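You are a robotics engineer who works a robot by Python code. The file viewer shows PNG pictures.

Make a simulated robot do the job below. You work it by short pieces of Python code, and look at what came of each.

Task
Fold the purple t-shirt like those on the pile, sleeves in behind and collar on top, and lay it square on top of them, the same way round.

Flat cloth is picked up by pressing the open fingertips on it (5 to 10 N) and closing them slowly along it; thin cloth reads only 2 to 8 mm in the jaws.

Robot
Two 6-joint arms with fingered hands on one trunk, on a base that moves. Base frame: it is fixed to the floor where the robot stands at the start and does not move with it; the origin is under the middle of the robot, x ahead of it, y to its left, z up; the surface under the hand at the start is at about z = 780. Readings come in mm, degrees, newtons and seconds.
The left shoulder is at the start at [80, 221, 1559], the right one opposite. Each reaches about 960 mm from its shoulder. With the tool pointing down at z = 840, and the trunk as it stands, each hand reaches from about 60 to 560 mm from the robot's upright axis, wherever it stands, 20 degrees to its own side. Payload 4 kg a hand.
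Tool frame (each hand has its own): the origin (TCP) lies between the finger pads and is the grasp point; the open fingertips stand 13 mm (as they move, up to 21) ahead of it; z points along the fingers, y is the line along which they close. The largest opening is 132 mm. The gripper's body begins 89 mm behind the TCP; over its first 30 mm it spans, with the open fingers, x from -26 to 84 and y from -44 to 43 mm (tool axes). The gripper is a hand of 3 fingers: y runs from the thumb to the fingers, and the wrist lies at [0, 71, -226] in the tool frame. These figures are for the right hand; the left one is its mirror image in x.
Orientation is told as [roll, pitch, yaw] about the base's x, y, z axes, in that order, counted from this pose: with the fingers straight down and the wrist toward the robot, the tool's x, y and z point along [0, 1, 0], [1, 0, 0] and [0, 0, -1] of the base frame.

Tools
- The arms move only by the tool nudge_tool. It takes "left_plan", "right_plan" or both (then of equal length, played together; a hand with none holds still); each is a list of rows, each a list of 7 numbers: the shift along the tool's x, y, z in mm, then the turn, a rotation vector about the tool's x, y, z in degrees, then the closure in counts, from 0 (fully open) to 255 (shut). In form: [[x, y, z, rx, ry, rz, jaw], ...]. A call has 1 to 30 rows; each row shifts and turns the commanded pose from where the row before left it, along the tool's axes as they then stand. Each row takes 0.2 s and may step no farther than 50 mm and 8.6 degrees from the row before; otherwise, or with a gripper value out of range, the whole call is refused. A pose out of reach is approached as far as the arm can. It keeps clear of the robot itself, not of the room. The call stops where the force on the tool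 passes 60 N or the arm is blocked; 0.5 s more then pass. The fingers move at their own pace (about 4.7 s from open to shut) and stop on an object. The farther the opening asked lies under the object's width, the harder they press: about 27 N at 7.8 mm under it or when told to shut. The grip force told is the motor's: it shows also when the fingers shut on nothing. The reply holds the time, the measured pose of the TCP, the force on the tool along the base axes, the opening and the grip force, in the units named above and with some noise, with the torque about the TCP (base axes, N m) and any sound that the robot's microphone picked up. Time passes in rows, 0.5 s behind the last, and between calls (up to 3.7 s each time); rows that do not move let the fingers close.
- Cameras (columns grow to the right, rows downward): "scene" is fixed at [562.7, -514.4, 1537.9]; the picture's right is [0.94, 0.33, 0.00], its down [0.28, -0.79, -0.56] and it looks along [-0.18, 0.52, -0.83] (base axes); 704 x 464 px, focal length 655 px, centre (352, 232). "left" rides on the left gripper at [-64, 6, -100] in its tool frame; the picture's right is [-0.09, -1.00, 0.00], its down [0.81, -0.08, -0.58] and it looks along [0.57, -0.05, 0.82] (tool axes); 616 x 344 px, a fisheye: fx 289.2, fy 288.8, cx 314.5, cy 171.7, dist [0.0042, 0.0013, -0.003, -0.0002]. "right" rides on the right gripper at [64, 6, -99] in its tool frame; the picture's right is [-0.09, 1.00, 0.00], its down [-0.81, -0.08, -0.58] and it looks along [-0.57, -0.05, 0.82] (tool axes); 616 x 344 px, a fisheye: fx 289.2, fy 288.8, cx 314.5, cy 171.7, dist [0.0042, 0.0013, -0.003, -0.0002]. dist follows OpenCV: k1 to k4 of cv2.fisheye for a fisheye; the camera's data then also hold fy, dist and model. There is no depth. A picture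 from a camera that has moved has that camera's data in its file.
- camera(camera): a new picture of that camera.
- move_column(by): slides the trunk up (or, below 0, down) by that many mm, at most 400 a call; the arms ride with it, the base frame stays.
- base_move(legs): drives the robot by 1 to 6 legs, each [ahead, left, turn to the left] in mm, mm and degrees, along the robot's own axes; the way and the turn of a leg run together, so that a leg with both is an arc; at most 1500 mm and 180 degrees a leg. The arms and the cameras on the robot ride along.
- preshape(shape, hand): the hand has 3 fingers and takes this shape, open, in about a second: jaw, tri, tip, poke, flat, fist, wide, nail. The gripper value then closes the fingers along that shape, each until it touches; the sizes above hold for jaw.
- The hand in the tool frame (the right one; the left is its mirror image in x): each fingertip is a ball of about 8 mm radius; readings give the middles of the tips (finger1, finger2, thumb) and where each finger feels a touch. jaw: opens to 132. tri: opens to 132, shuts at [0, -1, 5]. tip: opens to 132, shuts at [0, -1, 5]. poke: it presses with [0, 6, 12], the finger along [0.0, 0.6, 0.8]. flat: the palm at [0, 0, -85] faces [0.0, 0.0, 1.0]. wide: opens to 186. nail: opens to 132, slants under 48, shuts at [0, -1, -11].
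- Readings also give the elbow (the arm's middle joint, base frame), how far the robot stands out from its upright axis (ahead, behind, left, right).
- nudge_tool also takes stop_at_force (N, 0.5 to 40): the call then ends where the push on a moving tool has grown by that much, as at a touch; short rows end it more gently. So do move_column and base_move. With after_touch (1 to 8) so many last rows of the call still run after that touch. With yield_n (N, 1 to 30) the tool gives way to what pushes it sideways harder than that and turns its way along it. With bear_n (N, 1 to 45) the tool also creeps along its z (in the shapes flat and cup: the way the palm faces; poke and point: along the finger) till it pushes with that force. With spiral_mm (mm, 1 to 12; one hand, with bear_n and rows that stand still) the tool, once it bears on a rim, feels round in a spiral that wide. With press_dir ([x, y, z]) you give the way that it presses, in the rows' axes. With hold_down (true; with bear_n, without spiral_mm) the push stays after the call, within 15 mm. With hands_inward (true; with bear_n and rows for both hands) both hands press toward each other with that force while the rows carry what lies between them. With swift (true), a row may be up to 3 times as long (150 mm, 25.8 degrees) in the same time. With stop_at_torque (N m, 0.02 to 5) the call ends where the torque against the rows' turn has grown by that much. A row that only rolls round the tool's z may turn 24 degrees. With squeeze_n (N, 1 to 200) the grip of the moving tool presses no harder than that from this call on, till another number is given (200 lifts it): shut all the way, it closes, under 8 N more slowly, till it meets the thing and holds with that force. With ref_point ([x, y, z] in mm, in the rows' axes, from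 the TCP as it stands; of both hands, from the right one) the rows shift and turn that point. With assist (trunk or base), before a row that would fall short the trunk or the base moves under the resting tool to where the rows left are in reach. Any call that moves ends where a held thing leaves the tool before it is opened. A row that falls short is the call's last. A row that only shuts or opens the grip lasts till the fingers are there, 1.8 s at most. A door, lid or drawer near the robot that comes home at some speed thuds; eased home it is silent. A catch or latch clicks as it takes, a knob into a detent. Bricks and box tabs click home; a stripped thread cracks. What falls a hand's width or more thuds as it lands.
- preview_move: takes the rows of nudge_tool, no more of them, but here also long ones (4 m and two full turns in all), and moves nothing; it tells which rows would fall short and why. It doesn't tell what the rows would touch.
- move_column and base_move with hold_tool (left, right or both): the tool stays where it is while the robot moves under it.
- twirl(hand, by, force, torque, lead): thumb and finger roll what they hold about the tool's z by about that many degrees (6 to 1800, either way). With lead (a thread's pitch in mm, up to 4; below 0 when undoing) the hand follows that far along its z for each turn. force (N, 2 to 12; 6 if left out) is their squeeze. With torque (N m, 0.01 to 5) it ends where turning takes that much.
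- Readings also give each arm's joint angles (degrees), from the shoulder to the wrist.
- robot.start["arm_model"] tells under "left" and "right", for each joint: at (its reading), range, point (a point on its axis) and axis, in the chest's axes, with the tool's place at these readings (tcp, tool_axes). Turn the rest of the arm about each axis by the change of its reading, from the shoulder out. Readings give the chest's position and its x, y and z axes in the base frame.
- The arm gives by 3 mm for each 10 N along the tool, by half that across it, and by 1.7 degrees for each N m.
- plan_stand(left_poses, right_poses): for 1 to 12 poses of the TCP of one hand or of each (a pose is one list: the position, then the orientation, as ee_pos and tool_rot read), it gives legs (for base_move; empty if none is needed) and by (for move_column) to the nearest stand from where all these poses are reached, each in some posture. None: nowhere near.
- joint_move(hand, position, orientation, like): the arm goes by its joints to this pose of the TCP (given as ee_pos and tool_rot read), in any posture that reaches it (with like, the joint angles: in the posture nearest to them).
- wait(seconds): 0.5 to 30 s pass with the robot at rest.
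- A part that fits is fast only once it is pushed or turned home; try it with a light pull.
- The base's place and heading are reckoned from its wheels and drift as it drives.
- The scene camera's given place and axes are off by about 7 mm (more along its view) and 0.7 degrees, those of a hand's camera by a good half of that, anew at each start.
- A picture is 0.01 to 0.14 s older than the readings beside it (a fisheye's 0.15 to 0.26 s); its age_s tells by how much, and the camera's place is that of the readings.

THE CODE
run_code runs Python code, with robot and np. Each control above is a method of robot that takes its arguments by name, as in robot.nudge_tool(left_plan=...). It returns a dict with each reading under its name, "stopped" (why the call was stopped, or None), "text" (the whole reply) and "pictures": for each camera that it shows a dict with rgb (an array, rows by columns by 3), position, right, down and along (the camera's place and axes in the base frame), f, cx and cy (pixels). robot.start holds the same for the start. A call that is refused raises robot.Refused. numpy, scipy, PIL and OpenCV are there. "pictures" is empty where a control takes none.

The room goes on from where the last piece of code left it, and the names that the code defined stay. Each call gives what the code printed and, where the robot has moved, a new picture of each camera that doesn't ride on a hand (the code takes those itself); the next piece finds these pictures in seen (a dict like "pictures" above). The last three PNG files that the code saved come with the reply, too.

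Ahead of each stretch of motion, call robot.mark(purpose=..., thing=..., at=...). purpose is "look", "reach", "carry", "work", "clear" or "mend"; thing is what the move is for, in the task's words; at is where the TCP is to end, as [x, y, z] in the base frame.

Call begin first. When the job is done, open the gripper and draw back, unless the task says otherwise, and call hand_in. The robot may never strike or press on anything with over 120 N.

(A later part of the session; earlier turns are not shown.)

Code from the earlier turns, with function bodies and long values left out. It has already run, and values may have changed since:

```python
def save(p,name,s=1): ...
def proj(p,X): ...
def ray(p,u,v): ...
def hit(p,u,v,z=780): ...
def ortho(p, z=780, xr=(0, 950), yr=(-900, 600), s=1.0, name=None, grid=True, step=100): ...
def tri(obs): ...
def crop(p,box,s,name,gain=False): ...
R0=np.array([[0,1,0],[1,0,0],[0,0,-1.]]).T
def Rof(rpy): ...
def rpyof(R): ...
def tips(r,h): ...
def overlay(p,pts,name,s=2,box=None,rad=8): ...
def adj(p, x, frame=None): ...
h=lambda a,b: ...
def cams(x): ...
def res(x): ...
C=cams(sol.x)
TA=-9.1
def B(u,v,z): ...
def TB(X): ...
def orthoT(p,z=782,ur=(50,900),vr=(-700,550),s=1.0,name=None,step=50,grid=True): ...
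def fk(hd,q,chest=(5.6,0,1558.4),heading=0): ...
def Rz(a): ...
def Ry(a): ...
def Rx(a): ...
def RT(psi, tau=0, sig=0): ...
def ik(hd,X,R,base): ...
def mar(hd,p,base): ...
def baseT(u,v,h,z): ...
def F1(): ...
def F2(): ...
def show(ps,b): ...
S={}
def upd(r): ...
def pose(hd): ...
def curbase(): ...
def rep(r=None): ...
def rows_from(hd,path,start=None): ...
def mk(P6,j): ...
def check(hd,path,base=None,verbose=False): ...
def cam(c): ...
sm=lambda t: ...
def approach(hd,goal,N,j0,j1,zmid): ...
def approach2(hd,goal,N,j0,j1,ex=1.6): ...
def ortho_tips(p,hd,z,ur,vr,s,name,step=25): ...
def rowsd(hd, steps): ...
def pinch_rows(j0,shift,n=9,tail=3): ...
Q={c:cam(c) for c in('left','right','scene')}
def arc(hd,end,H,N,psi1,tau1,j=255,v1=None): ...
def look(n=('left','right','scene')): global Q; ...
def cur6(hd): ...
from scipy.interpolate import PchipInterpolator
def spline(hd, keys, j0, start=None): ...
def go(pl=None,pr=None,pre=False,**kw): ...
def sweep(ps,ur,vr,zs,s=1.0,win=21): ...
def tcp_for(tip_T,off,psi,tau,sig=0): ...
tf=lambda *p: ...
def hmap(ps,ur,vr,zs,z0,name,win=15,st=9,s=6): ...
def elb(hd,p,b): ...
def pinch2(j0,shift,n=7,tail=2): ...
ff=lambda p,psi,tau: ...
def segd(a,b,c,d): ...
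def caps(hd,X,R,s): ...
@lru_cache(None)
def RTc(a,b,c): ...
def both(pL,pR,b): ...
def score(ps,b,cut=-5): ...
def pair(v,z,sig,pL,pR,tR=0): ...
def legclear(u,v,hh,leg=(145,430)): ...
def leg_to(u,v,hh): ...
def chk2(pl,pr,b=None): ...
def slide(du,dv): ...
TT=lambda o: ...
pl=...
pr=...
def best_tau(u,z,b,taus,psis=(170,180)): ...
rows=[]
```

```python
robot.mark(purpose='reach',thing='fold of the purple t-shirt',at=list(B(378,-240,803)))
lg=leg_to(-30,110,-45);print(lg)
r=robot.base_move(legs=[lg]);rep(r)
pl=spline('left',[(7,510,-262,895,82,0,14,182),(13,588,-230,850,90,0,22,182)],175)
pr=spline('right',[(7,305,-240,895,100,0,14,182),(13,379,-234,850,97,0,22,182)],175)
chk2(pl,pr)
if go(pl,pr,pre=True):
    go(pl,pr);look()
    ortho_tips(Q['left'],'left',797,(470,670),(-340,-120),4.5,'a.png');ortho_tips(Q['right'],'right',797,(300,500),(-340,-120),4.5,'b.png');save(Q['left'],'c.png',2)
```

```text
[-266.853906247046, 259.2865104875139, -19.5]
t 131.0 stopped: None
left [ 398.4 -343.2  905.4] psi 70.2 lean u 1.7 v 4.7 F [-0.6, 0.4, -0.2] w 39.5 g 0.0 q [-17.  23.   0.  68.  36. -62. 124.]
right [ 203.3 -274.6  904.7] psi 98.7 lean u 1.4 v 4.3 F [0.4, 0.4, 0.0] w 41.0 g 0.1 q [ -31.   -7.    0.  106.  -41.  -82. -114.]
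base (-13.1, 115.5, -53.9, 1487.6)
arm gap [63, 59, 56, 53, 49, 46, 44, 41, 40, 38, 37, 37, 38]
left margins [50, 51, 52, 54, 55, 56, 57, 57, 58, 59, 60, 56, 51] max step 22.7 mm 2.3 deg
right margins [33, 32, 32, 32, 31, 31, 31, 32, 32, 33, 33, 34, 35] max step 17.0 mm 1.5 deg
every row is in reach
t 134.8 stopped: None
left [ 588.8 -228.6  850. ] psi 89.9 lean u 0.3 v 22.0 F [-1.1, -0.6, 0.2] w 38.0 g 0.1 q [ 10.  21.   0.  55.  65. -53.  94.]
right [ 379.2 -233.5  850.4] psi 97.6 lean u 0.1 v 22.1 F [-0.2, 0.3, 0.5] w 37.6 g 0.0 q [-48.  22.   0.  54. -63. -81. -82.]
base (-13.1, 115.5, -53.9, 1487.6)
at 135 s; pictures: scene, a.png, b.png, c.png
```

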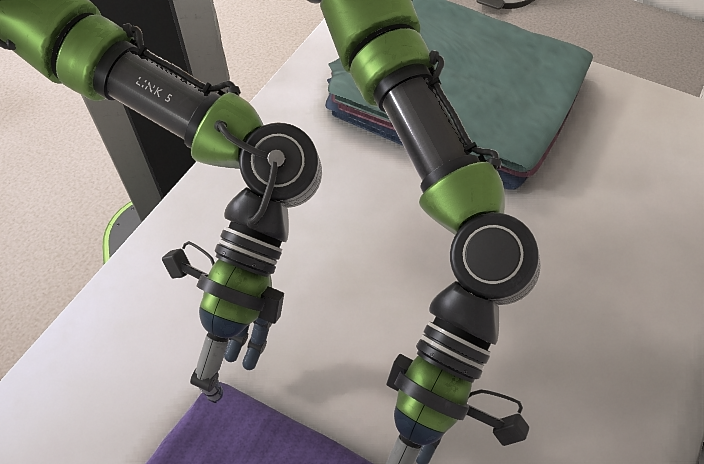

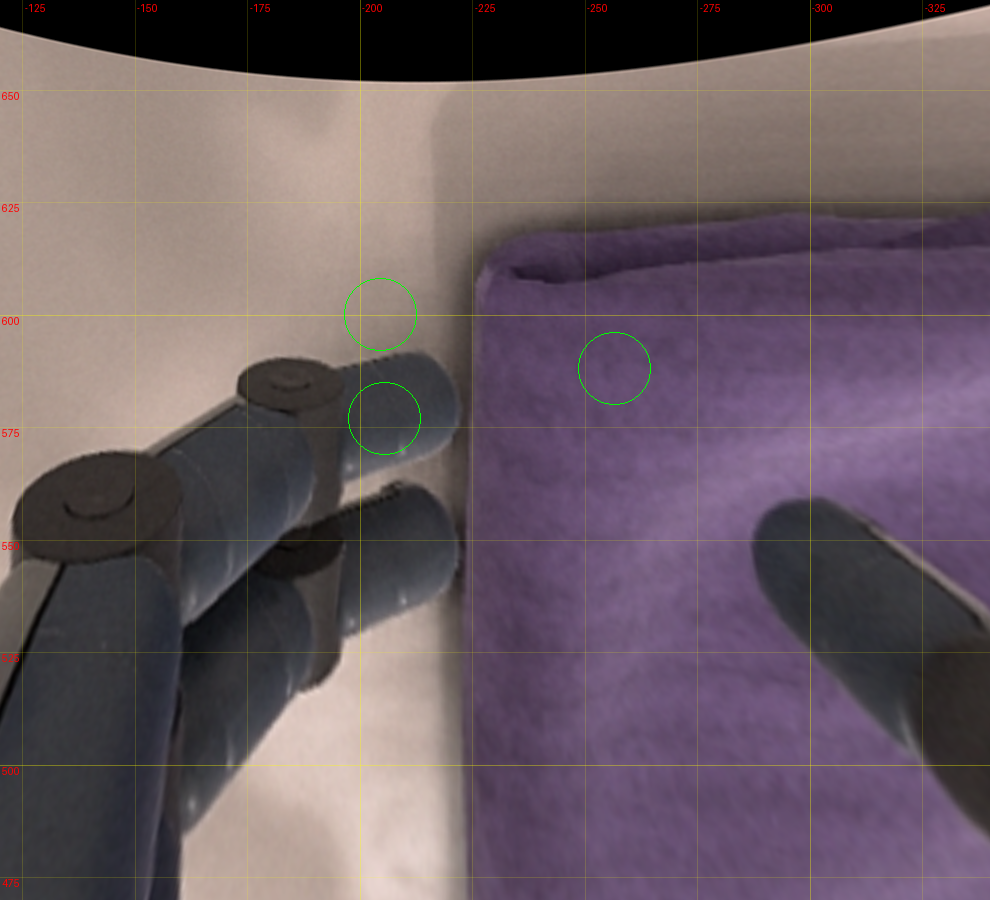

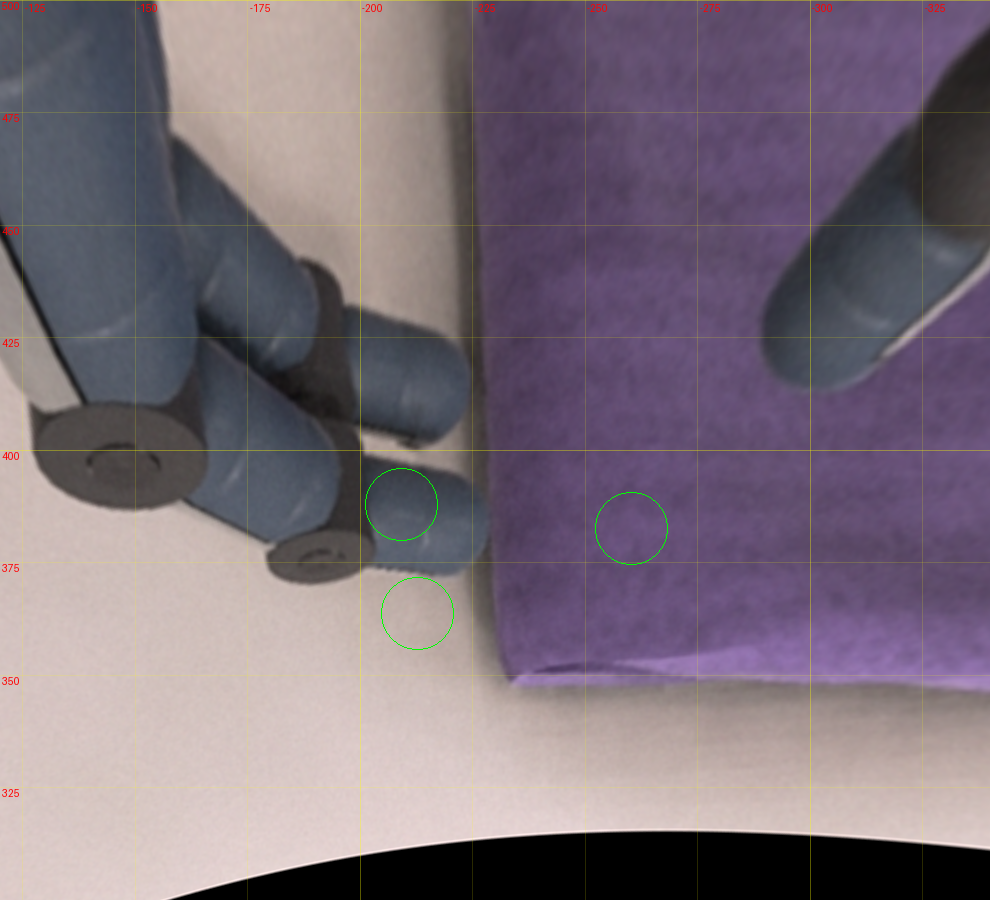

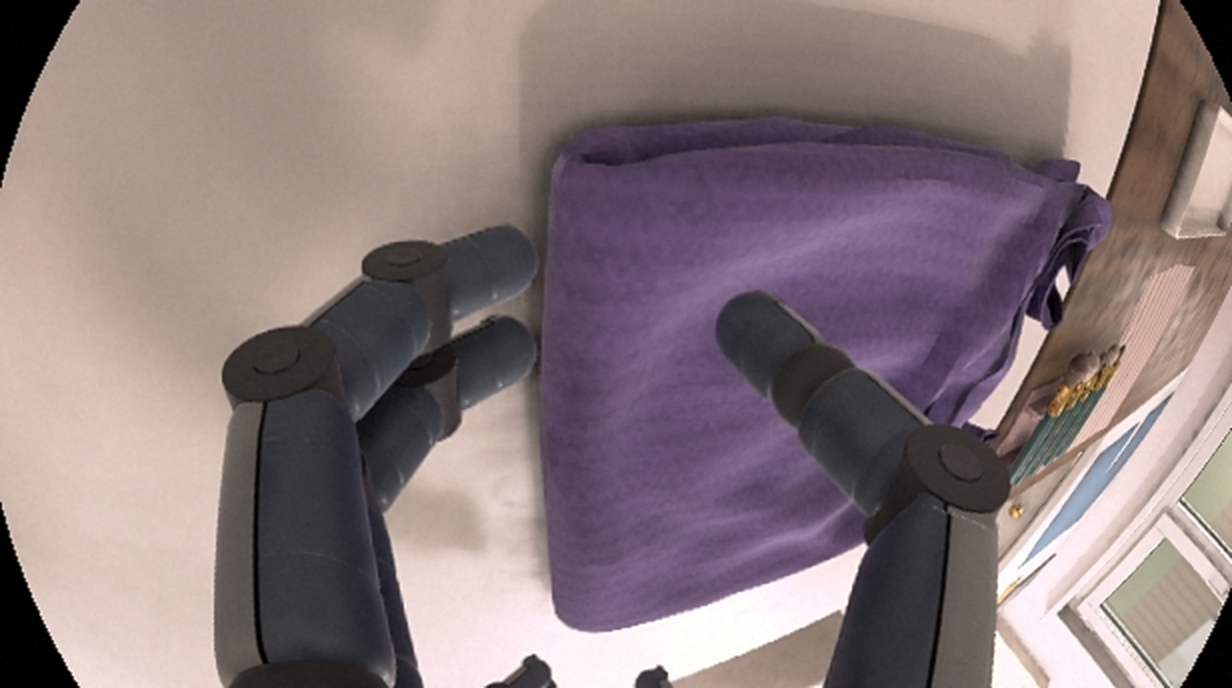

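```python
pl=spline('left',[(6,587,-240,804,90,0,22,182)],182)
pr=spline('right',[(6,380,-244.5,804,96,0,22,182)],182)
if go(pl,pr,pre=True):
    go(pl,pr);look()
    print([TB(x).round(0) for x in tips(S,'left')],[TB(x).round(0) for x in tips(S,'right')])
    save(Q['left'],'a.png',2);save(Q['right'],'b.png',2)
```

```text
left margins [48, 45, 42, 38, 34, 29] max step 7.9 mm 0.0 deg
right margins [35, 36, 37, 38, 35, 31] max step 8.0 mm 0.2 deg
every row is in reach
t 137.4 stopped: None
left [ 586.3 -240.8  804.5] psi 90.1 lean u -0.1 v 22.1 F [-0.9, -0.2, 0.0] w 37.6 g 0.1 q [  8.  28.   0.  36.  75. -47.  79.]
right [ 379.6 -244.5  803.6] psi 96.4 lean u -0.0 v 22.3 F [0.6, 0.4, 2.2] w 37.2 g 0.0 q [-46.  28.   0.  34. -66. -75. -69.]
base (-13.1, 115.5, -53.9, 1487.6)
[array([ 598., -217.,  789.]), array([ 575., -218.,  789.]), array([ 586., -269.,  811.])] [array([ 365., -224.,  790.]), array([ 389., -221.,  788.]), array([ 382., -271.,  811.])]
at 138 s; pictures: scene, a.png, b.png
```

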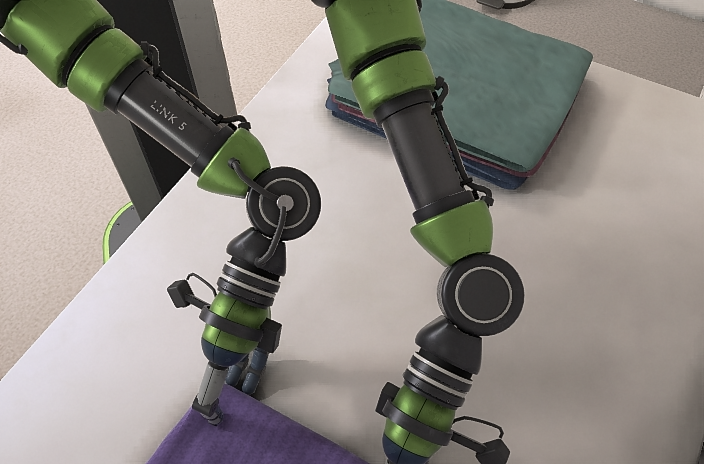

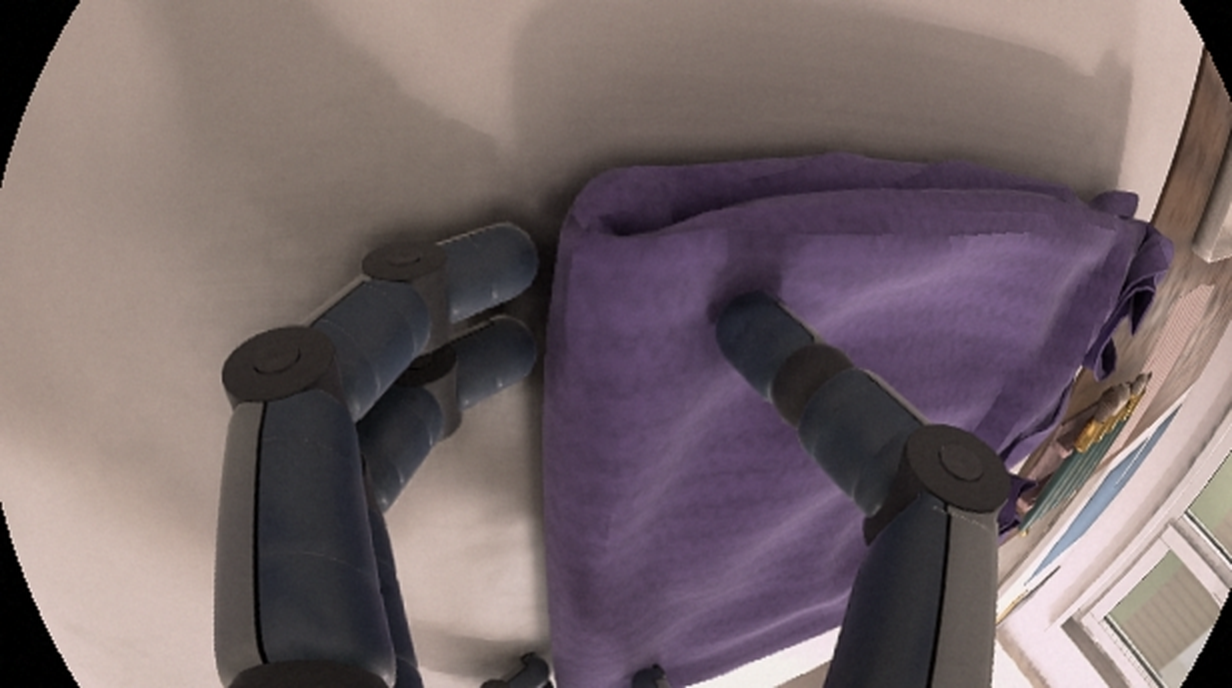

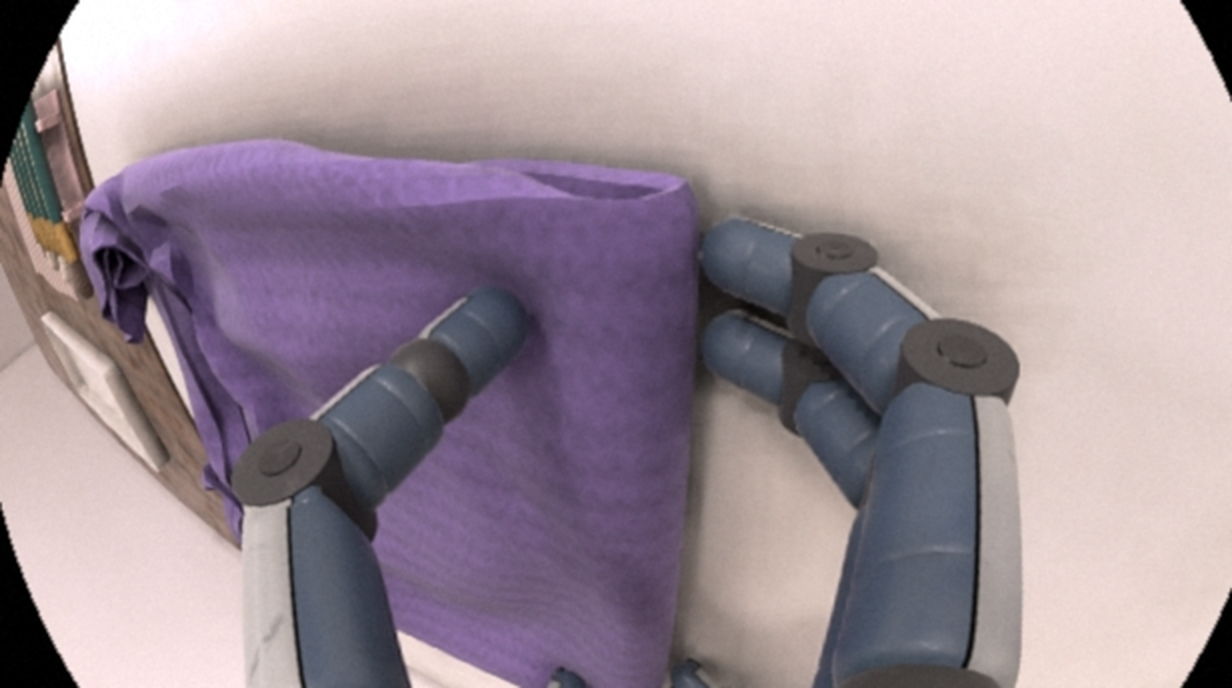

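```python
pl=spline('left',[(1,586.3,-243,803.2,90,0,22.5,182),(7,586.3,-258,796.5,90,0,28,238),(9,586.3,-259,796.5,90,0,28,255),(11,586.3,-259,796.5,90,0,28,255)],182)
pr=spline('right',[(1,379.6,-247,803.4,96,0,22.7,182),(7,381,-262,797,95,0,28,238),(9,381,-263,797,95,0,28,255),(11,381,-263,797,95,0,28,255)],182)
if go(pl,pr,pre=True):
    robot.mark(purpose='work',thing='grip the fold of the purple t-shirt',at=list(B(381,-263,797)))
    go(pl,pr);look()
    print(S['left_fingertips'],S['right_fingertips'])
    save(Q['left'],'a.png',2);save(Q['right'],'b.png',2)
```

```text
left margins [27, 24, 19, -99, -99, -99, -99, -99, -99, -99, -99] max step 3.4 mm 1.3 deg
right margins [29, 27, 23, -99, -99, -99, -99, -99, -99, -99, -99] max step 3.4 mm 1.2 deg
left hand would fall short: row 7 (row 7: the arm is stretched; short by 3.0 mm and 0.0 degrees; the last pose is in reach with the trunk moved by -100.0 mm; with assist the robot looks for a place from which the rows are in reach)
left fingertips at the last pose, as now bent (base frame): [[554.0, -328.0, 779.0], [530.0, -325.0, 778.0], [534.0, -375.0, 806.0]]
right fingertips at the last pose, as now bent (base frame): [[324.0, -298.0, 781.0], [348.0, -300.0, 780.0], [333.0, -347.0, 806.0]]
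at 138 s; pictures: scene
```

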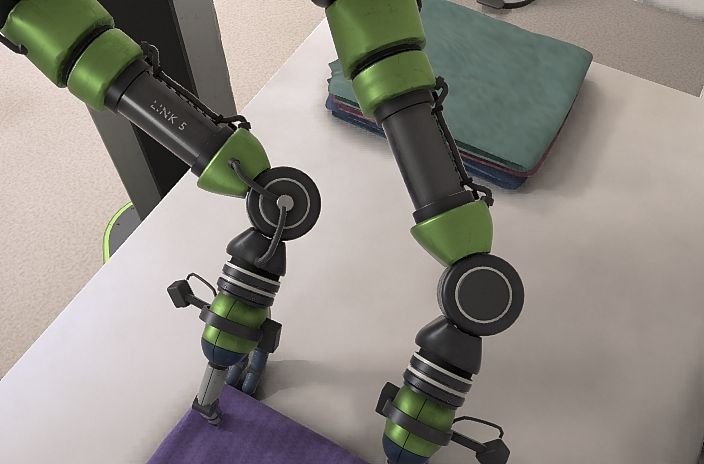

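```python
robot.mark(purpose='work',thing='grip the fold of the purple t-shirt',at=list(B(381,-263,797)))
r=robot.move_column(by=-35,hold_tool='both');rep(r)
pl=spline('left',[(1,586.3,-243,803.2,90,0,22.5,182),(7,586.3,-258,796.5,90,0,28,238),(9,586.3,-259,796.5,90,0,28,255),(11,586.3,-259,796.5,90,0,28,255)],182)
pr=spline('right',[(1,379.6,-247,803.4,96,0,22.7,182),(7,381,-262,797,95,0,28,238),(9,381,-263,797,95,0,28,255),(11,381,-263,797,95,0,28,255)],182)
if go(pl,pr,pre=True):
    go(pl,pr);look()
    print(S['left_fingertips'],S['right_fingertips'])
    save(Q['left'],'a.png',2);save(Q['right'],'b.png',2)
```

```text
t 138.8 stopped: None
left [ 586.3 -240.9  804.9] psi 90.1 lean u -0.1 v 22.1 F [-0.9, -0.5, -0.2] w 37.6 g 0.1 q [  8.  23.   0.  51.  67. -50.  91.]
right [ 380.  -244.9  804.3] psi 96.5 lean u -0.0 v 22.1 F [-0.4, 0.4, 2.0] w 37.6 g 0.1 q [-46.  23.   0.  50. -64. -80. -79.]
base (-13.1, 115.5, -53.9, 1452.1)
left margins [45, 43, 42, 40, 38, 36, 36, 36, 35, 35, 35] max step 3.4 mm 1.3 deg
right margins [36, 36, 36, 36, 36, 36, 36, 36, 36, 36, 36] max step 3.4 mm 1.2 deg
every row is in reach
t 141.8 stopped: None
left [ 586.6 -258.   796.8] psi 90.0 lean u -0.3 v 27.8 F [-1.2, 0.6, 3.5] w 18.2 g 26.9 q [  8.  26.   0.  41.  80. -49.  78.]
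right [ 381.1 -261.4  798.1] psi 95.8 lean u 0.1 v 27.9 F [0.7, 2.1, 4.5] w 14.8 g 26.4 q [-46.  27.   0.  40. -70. -80. -72.]
base (-13.1, 115.5, -53.9, 1452.3)
[[-12.6, 11.4, 2.4], [12.0, 11.1, 2.5], [0.2, -9.8, 0.3]] [[12.0, 10.4, 2.7], [-11.9, 11.7, 3.2], [-0.8, -8.6, 0.1]]
at 142 s; pictures: scene, a.png, b.png
```

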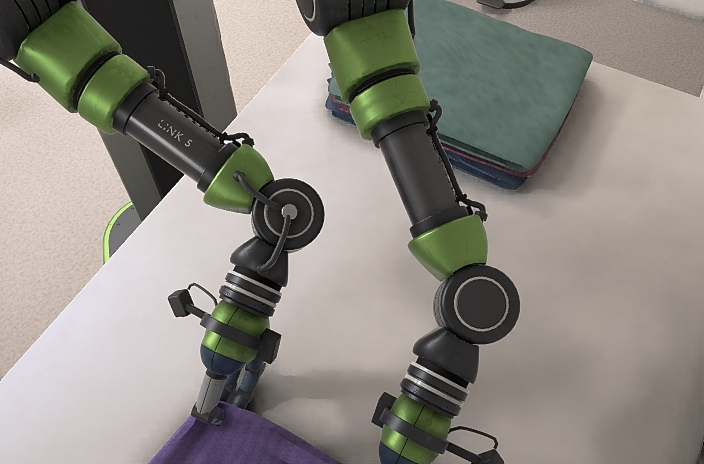

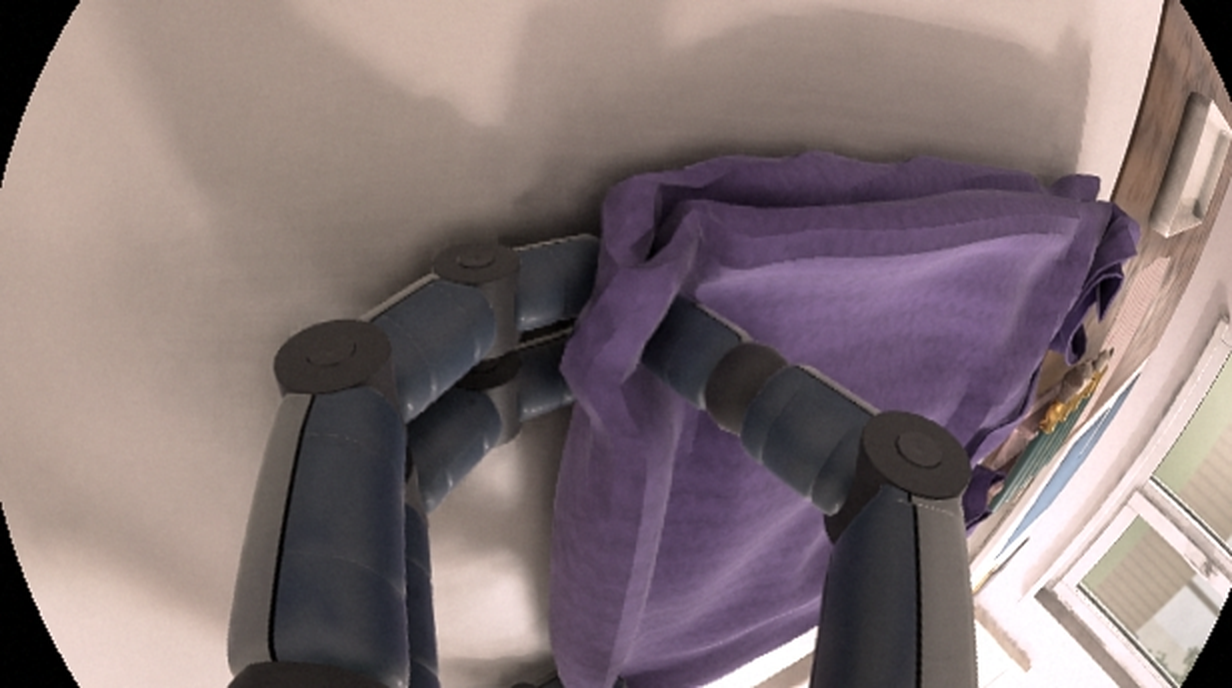

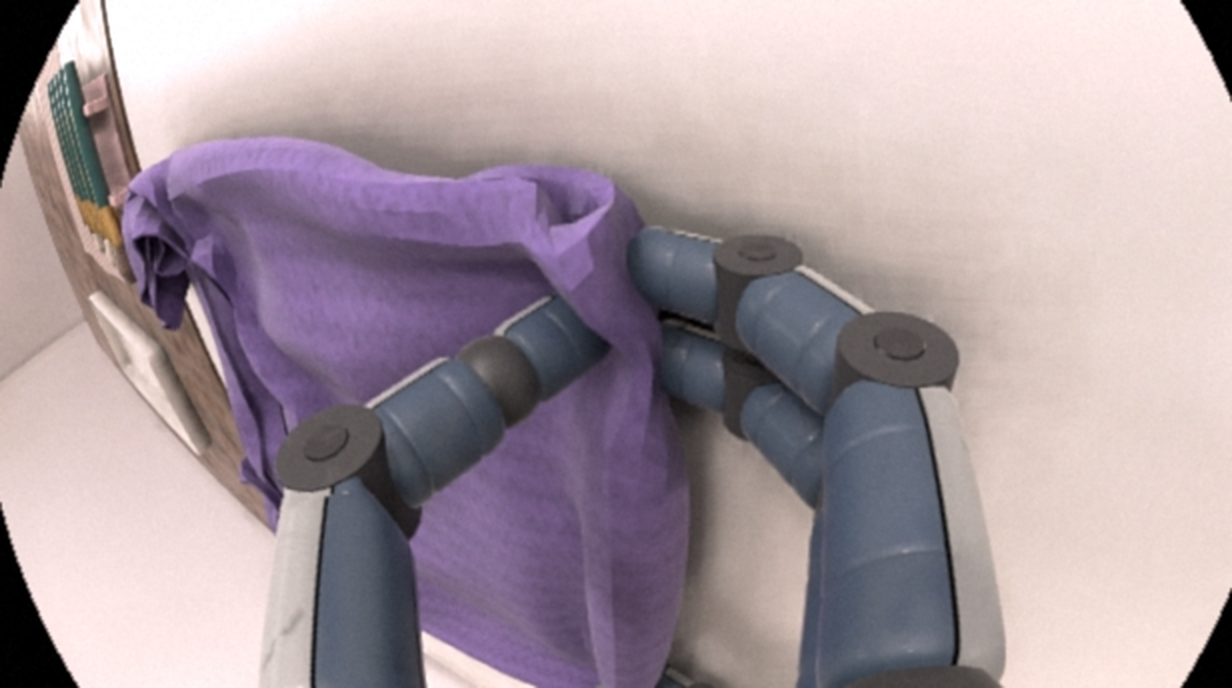

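```python
robot.mark(purpose='carry',thing='folded purple t-shirt',at=list(B(550,234,860)))
r=robot.move_column(by=125);rep(r);look()
save(Q['left'],'a.png',2);save(Q['right'],'b.png',2)
rows=[]
for hh in(0,8,16):
 for u1 in(-170,-200,-230):
  for v in(70,90,110):
    if legclear(u1+160,v,hh)<20: continue
    f=lambda u,z,t,b,pl_=178,pr_=184:(lambda j,e,d:min(j,e/2+5,d/2))(*both((u,440,z,pl_,t,0),(u,234,z,pr_,t,0),b))
    b1=baseT(u1,v,hh,1577);b2=baseT(u1+160,v,hh,1577)
    s0=max((round(float(f(195,1190,t,b1)),1),t) for t in(-20,-10,0,10))
    s1=round(float(f(310,1075,10,b1)),1)
    e=max((round(float(min(f(552,858,28,baseT(u1+160,v,hh,1577-dz)),f(470,1075-dz,10,baseT(u1+160,v,hh,1577-dz)))),1),dz) for dz in(100,130))
    rows.append((min(s0[0],s1,e[0]),hh,u1,v,s0,s1,e))
rows.sort(reverse=True)
for r_ in rows[:8]:print(r_)
```

```text
t 144.0 stopped: None
left [ 586.9 -259.2  920.8] psi 90.0 lean u -0.2 v 28.0 F [-2.8, -0.6, -1.1] w 15.6 g 27.4 q [  8.  26.   0.  41.  80. -49.  78.]
right [ 381.  -262.8  920.5] psi 95.8 lean u 0.1 v 27.8 F [0.2, 0.2, -0.5] w 14.4 g 27.0 q [-46.  27.   0.  39. -70. -79. -71.]
base (-13.1, 115.5, -53.9, 1577.8)
(8.8, 16, -170, 70, (8.8, -10), 10.2, (8.9, 100))
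(8.5, 8, -170, 70, (8.5, 0), 11.7, (8.7, 130))
(7.0, 8, -170, 90, (7.0, 0), 9.3, (7.1, 100))
(-99.0, 16, -200, 70, (12.9, -10), 9.5, (-99.0, 130))
(-99.0, 16, -230, 110, (11.0, -20), 4.6, (-99.0, 130))
(-99.0, 16, -230, 90, (13.1, -20), 6.8, (-99.0, 130))
(-99.0, 16, -230, 70, (14.4, -20), 8.9, (-99.0, 130))
(-99.0, 8, -200, 90, (10.2, 0), 8.5, (-99.0, 130))
at 144 s; pictures: scene, a.png, b.png
```

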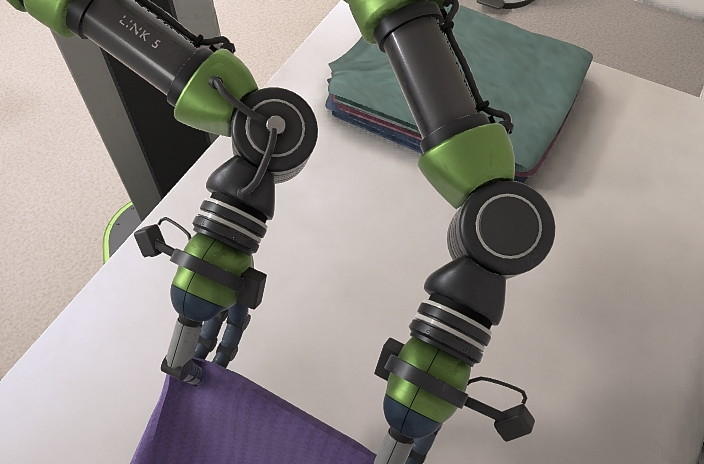

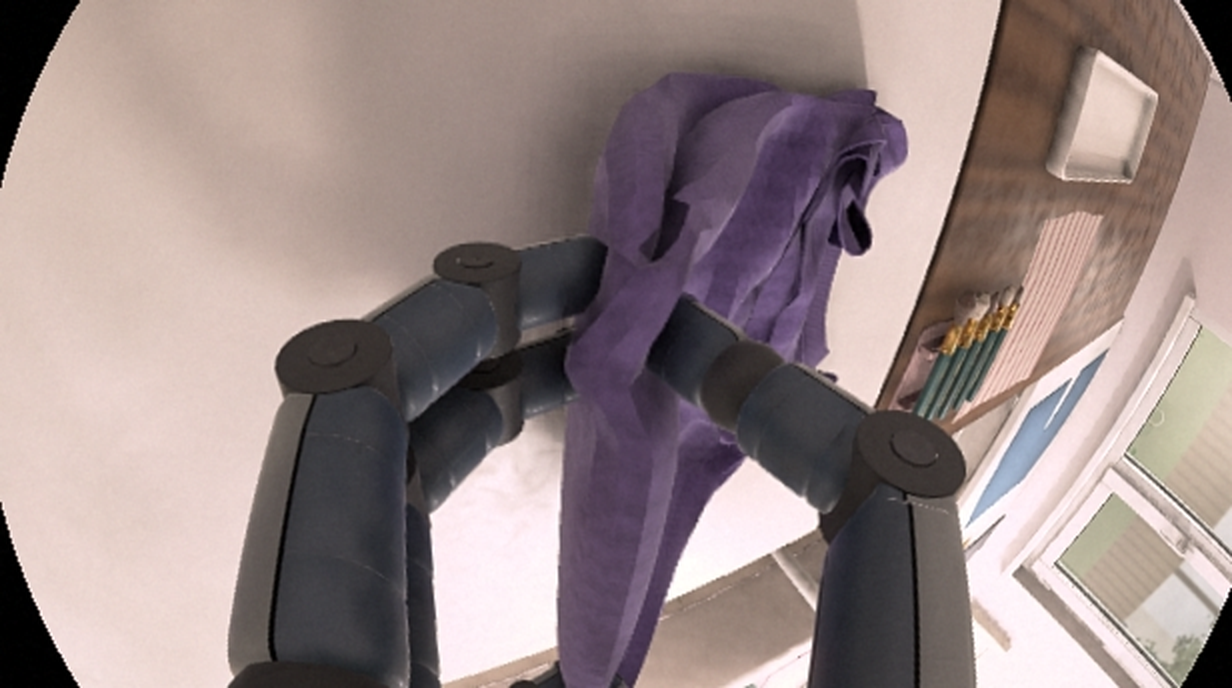

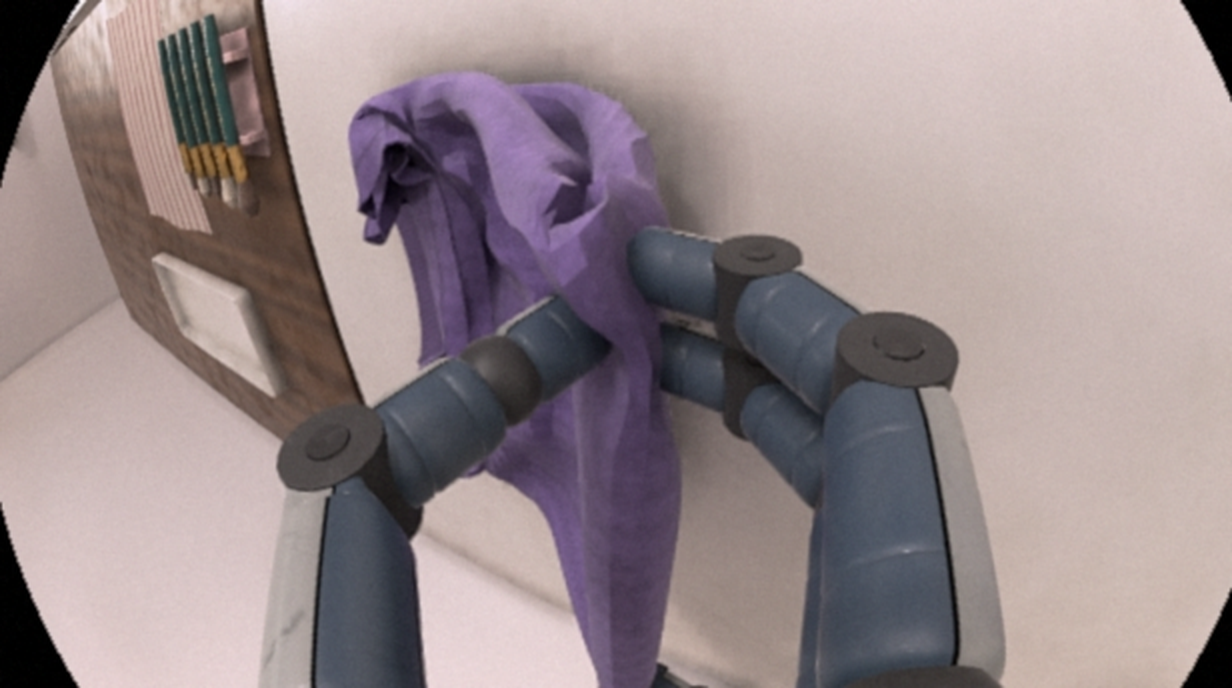

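```python
def pairpath(keys,half=103,psi0=(90,95.5),jaw=255):
    # keys: (row,u,v,z,phi,lam); phi 0: hands in line along u, left hand far; lam: lean toward the fingers' side
    K=np.array(keys,float);f=PchipInterpolator(K[:,0],K[:,1:],axis=0);L=[];Rr=[]
    for i in range(1,int(K[-1,0])+1):
        u,v,z,ph,lam=f(i)[:5];e=np.array([np.cos(np.radians(ph)),np.sin(np.radians(ph))])
        for sgn,o,p0 in((1,L,psi0[0]),(-1,Rr,psi0[1])):
            o.append((B(u+sgn*half*e[0],v+sgn*half*e[1],z),Rz(TA+ph)@Rx(-lam)@Rz(p0)@R0,jaw))
    return L,Rr
def pairnow():
    a,b=TB(pose('left')[0]),TB(pose('right')[0]);c=(a+b)/2;d=a-b;ph=np.degrees(np.arctan2(d[1],d[0]))
    up=Rz(-TA-ph)@(-pose('left')[1][:,2]);return [0,*c,ph,np.degrees(np.arctan2(up[1],up[2]))]
k0=pairnow();print(k0)
pl,pr=pairpath([k0,(8,484,-275,1060,1,18),(14,475,-255,1150,5,10),(21,435,-150,1188,19,6),(28,392,-47,1192,33.2,5)],psi0=(89,94.5))
chk2(pl,pr)
if go(pl,pr,pre=True):
    go(pl,pr);look()
    save(Q['left'],'a.png',2);save(Q['right'],'b.png',2);save(Q['scene'],'c.png',2)
```

```text
[0, np.float64(483.91983131692143), np.float64(-260.99916064654735), np.float64(920.65), np.float64(0.9777657836018917), np.float64(27.99955520039133)]
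arm gap [46, 41, 38, 36, 35, 35, 35, 36, 38, 41, 45, 49, 52, 56, 59, 64, 68, 72, 77, 80, 82, 83, 85, 86, 87, 88, 88, 89]
left margins [43, 48, 53, 58, 61, 59, 55, 52, 48, 45, 41, 38, 35, 33, 31, 28, 26, 24, 22, 20, 19, 18, 17, 16, 15, 14, 11, 8] max step 24.0 mm 2.4 deg
right margins [36, 35, 34, 33, 32, 30, 29, 27, 26, 24, 23, 21, 20, 19, 18, 17, 16, 15, 14, 13, 13, 13, 12, 12, 12, 12, 12, 12] max step 19.2 mm 2.4 deg
every row is in reach
t 152.4 stopped: None
left [ 478.3    9.4 1192.1] psi 122.1 lean u -2.6 v 4.1 F [-1.2, -1.1, -0.4] w 12.9 g 27.2 q [ 19.  -5.   0. 140.  22. -94. 158.]
right [ 305.4 -103.2 1191.8] psi 127.3 lean u -2.8 v 4.4 F [1.1, -0.2, -0.8] w 13.3 g 27.0 q [ -56.   10.    0.  121.  -41. -103. -136.]
base (-13.1, 115.5, -53.9, 1577.8)
at 153 s; pictures: scene, a.png, b.png, c.png
```

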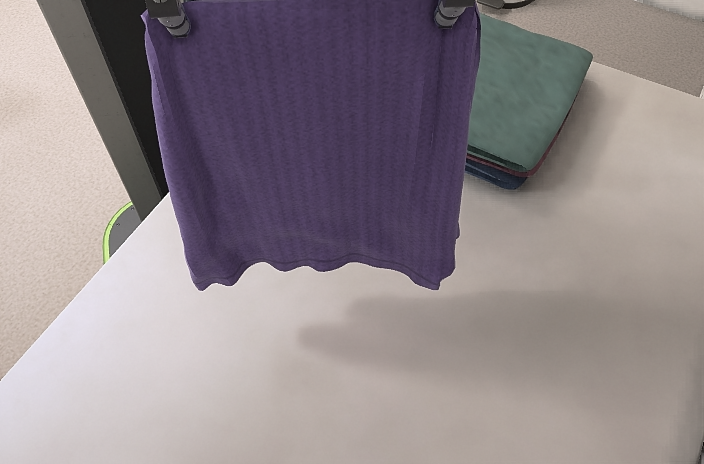

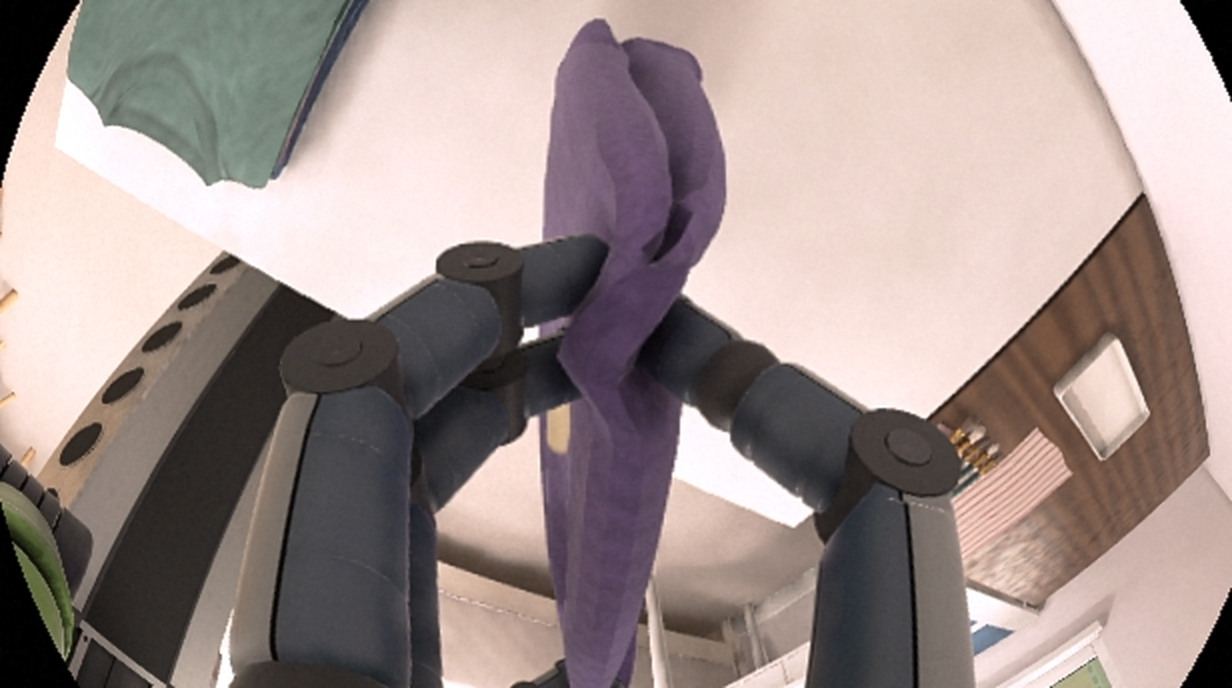

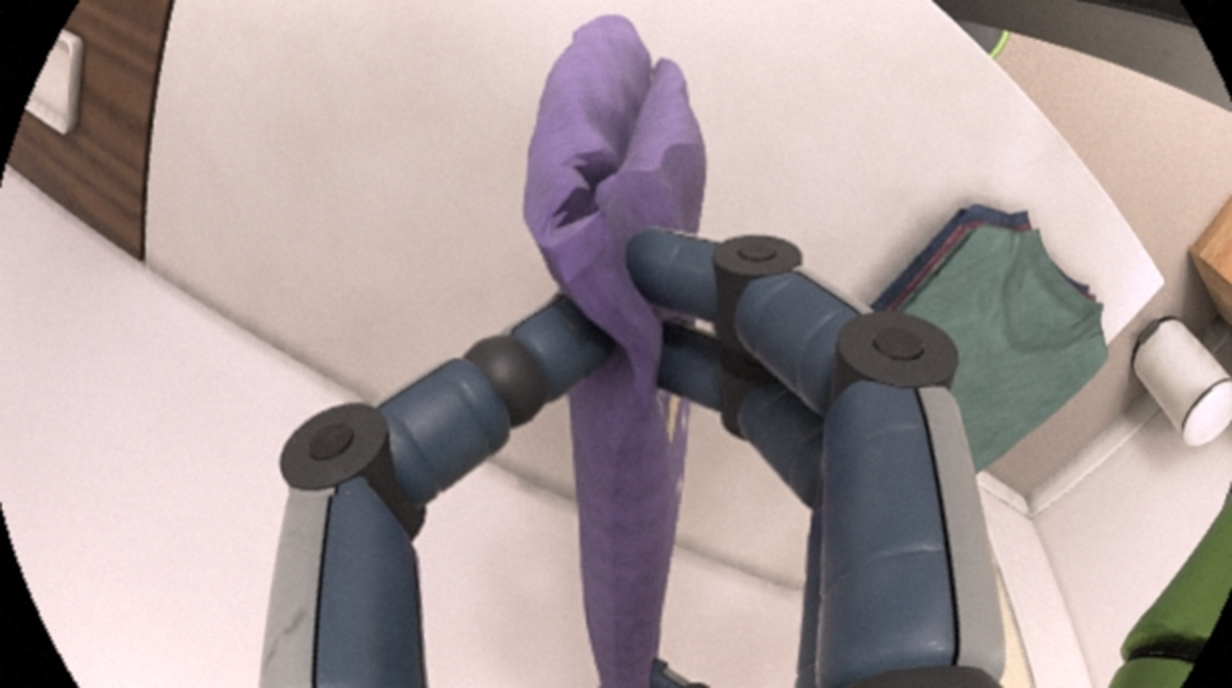

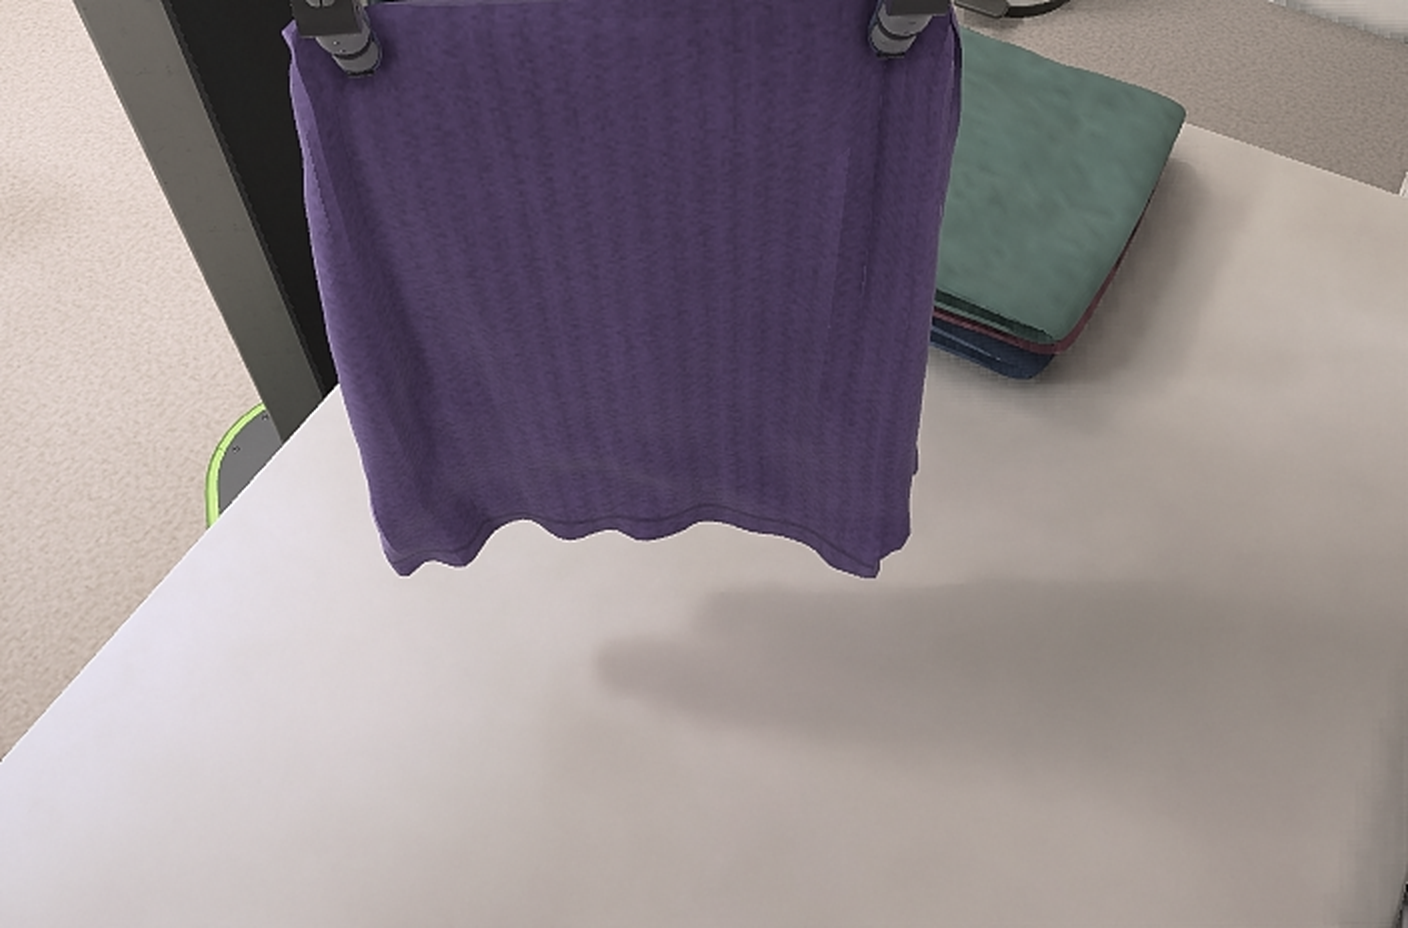

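```python
k=pairnow();c=B(*k[1:4]);ph=np.radians(k[4]+TA);e=np.array([np.cos(ph),np.sin(ph),0]);n=np.array([-e[1],e[0],0])
def onplane(p,uv,off):
    d=ray(p,*uv);o=p['position'];t=((c+off*n-o)@n)/(d@n);X=o+t*d;return np.round([(X-c)@e,X[2]])
for off in(-40,-20,0,20):
    print(off,[onplane(Q['scene'],h(*uv),off).tolist() for uv in[(403,575),(875,577),(640,540),(917,472),(290,45),(958,40),(330,360),(930,330)]])
print('R corner',TT(tri([(Q['scene'],*h(403,575)),(Q['right'],*h(575,35))])))
print('L corner',TT(tri([(Q['scene'],*h(875,577)),(Q['left'],*h(698,70))])),TT(tri([(Q['scene'],*h(917,472)),(Q['left'],*h(600,20))])))
print(TB(hit(Q['right'],*h(1163,281),780)),TB(hit(Q['left'],*h(56,148),780)))
```

```text
-40 [[-152.0, 840.0], [134.0, 801.0], [-10.0, 864.0], [144.0, 918.0], [-119.0, 1219.0], [121.0, 1207.0], [-146.0, 1043.0], [134.0, 1041.0]]
-20 [[-159.0, 805.0], [140.0, 765.0], [-11.0, 830.0], [152.0, 888.0], [-125.0, 1204.0], [127.0, 1191.0], [-154.0, 1019.0], [141.0, 1016.0]]
0 [[-167.0, 771.0], [147.0, 728.0], [-12.0, 797.0], [159.0, 857.0], [-131.0, 1188.0], [133.0, 1175.0], [-161.0, 995.0], [148.0, 992.0]]
20 [[-175.0, 736.0], [154.0, 691.0], [-12.0, 763.0], [166.0, 826.0], [-137.0, 1173.0], [140.0, 1159.0], [-169.0, 970.0], [155.0, 967.0]]
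R corner (array([ 308., -176.,  881.]), array([1.5, 1.5]))
L corner (array([534., -47., 871.]), array([1.7, 1.7])) (array([523.,  32., 868.]), array([4.1, 4.1]))
[105.03721597 514.83384322 780.        ] [117.25873675 515.93758823 780.        ]
at 153 s; pictures: none, as the robot has not moved
```

```python
orthoT(C['left'],0,(-1500,1000),(-500,2500),.4,'a.png',250)
orthoT(Q['left'],0,(-1800,700),(-1800,1500),.4,'b.png',250)
orthoT(Q['right'],0,(-1800,700),(-1000,2000),.4,'c.png',250)
b2=lambda u,z:baseT(u,70,12,z)
for u2 in(-25,0,20):
  for zc in(1445,):
    print(u2,legclear(u2,70,12),[np.round(both((u,440,z,179,t,0),(u,234,z,184,t,0),b2(u2,zc)),0).tolist() for u,z,t in[(u2+365,1060,-5),(430,1010,10),(500,935,20),(558,862,30),(600,880,25),(620,940,10)]])
```

```text
-25 36.71082303595904 [[8.0, 116.0, 89.0], [9.0, 185.0, 97.0], [8.0, 241.0, 98.0], [7.0, 343.0, 98.0], [-99, -99, -99], [7.0, 302.0, 98.0]]
0 34.65545024012863 [[8.0, 116.0, 89.0], [10.0, 172.0, 96.0], [8.0, 224.0, 98.0], [7.0, 309.0, 98.0], [7.0, 327.0, 98.0], [7.0, 282.0, 98.0]]
20 36.330052426945485 [[8.0, 116.0, 89.0], [10.0, 161.0, 95.0], [9.0, 210.0, 98.0], [7.0, 288.0, 98.0], [7.0, 305.0, 98.0], [8.0, 267.0, 98.0]]
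at 153 s; pictures: a.png, b.png, c.png
```

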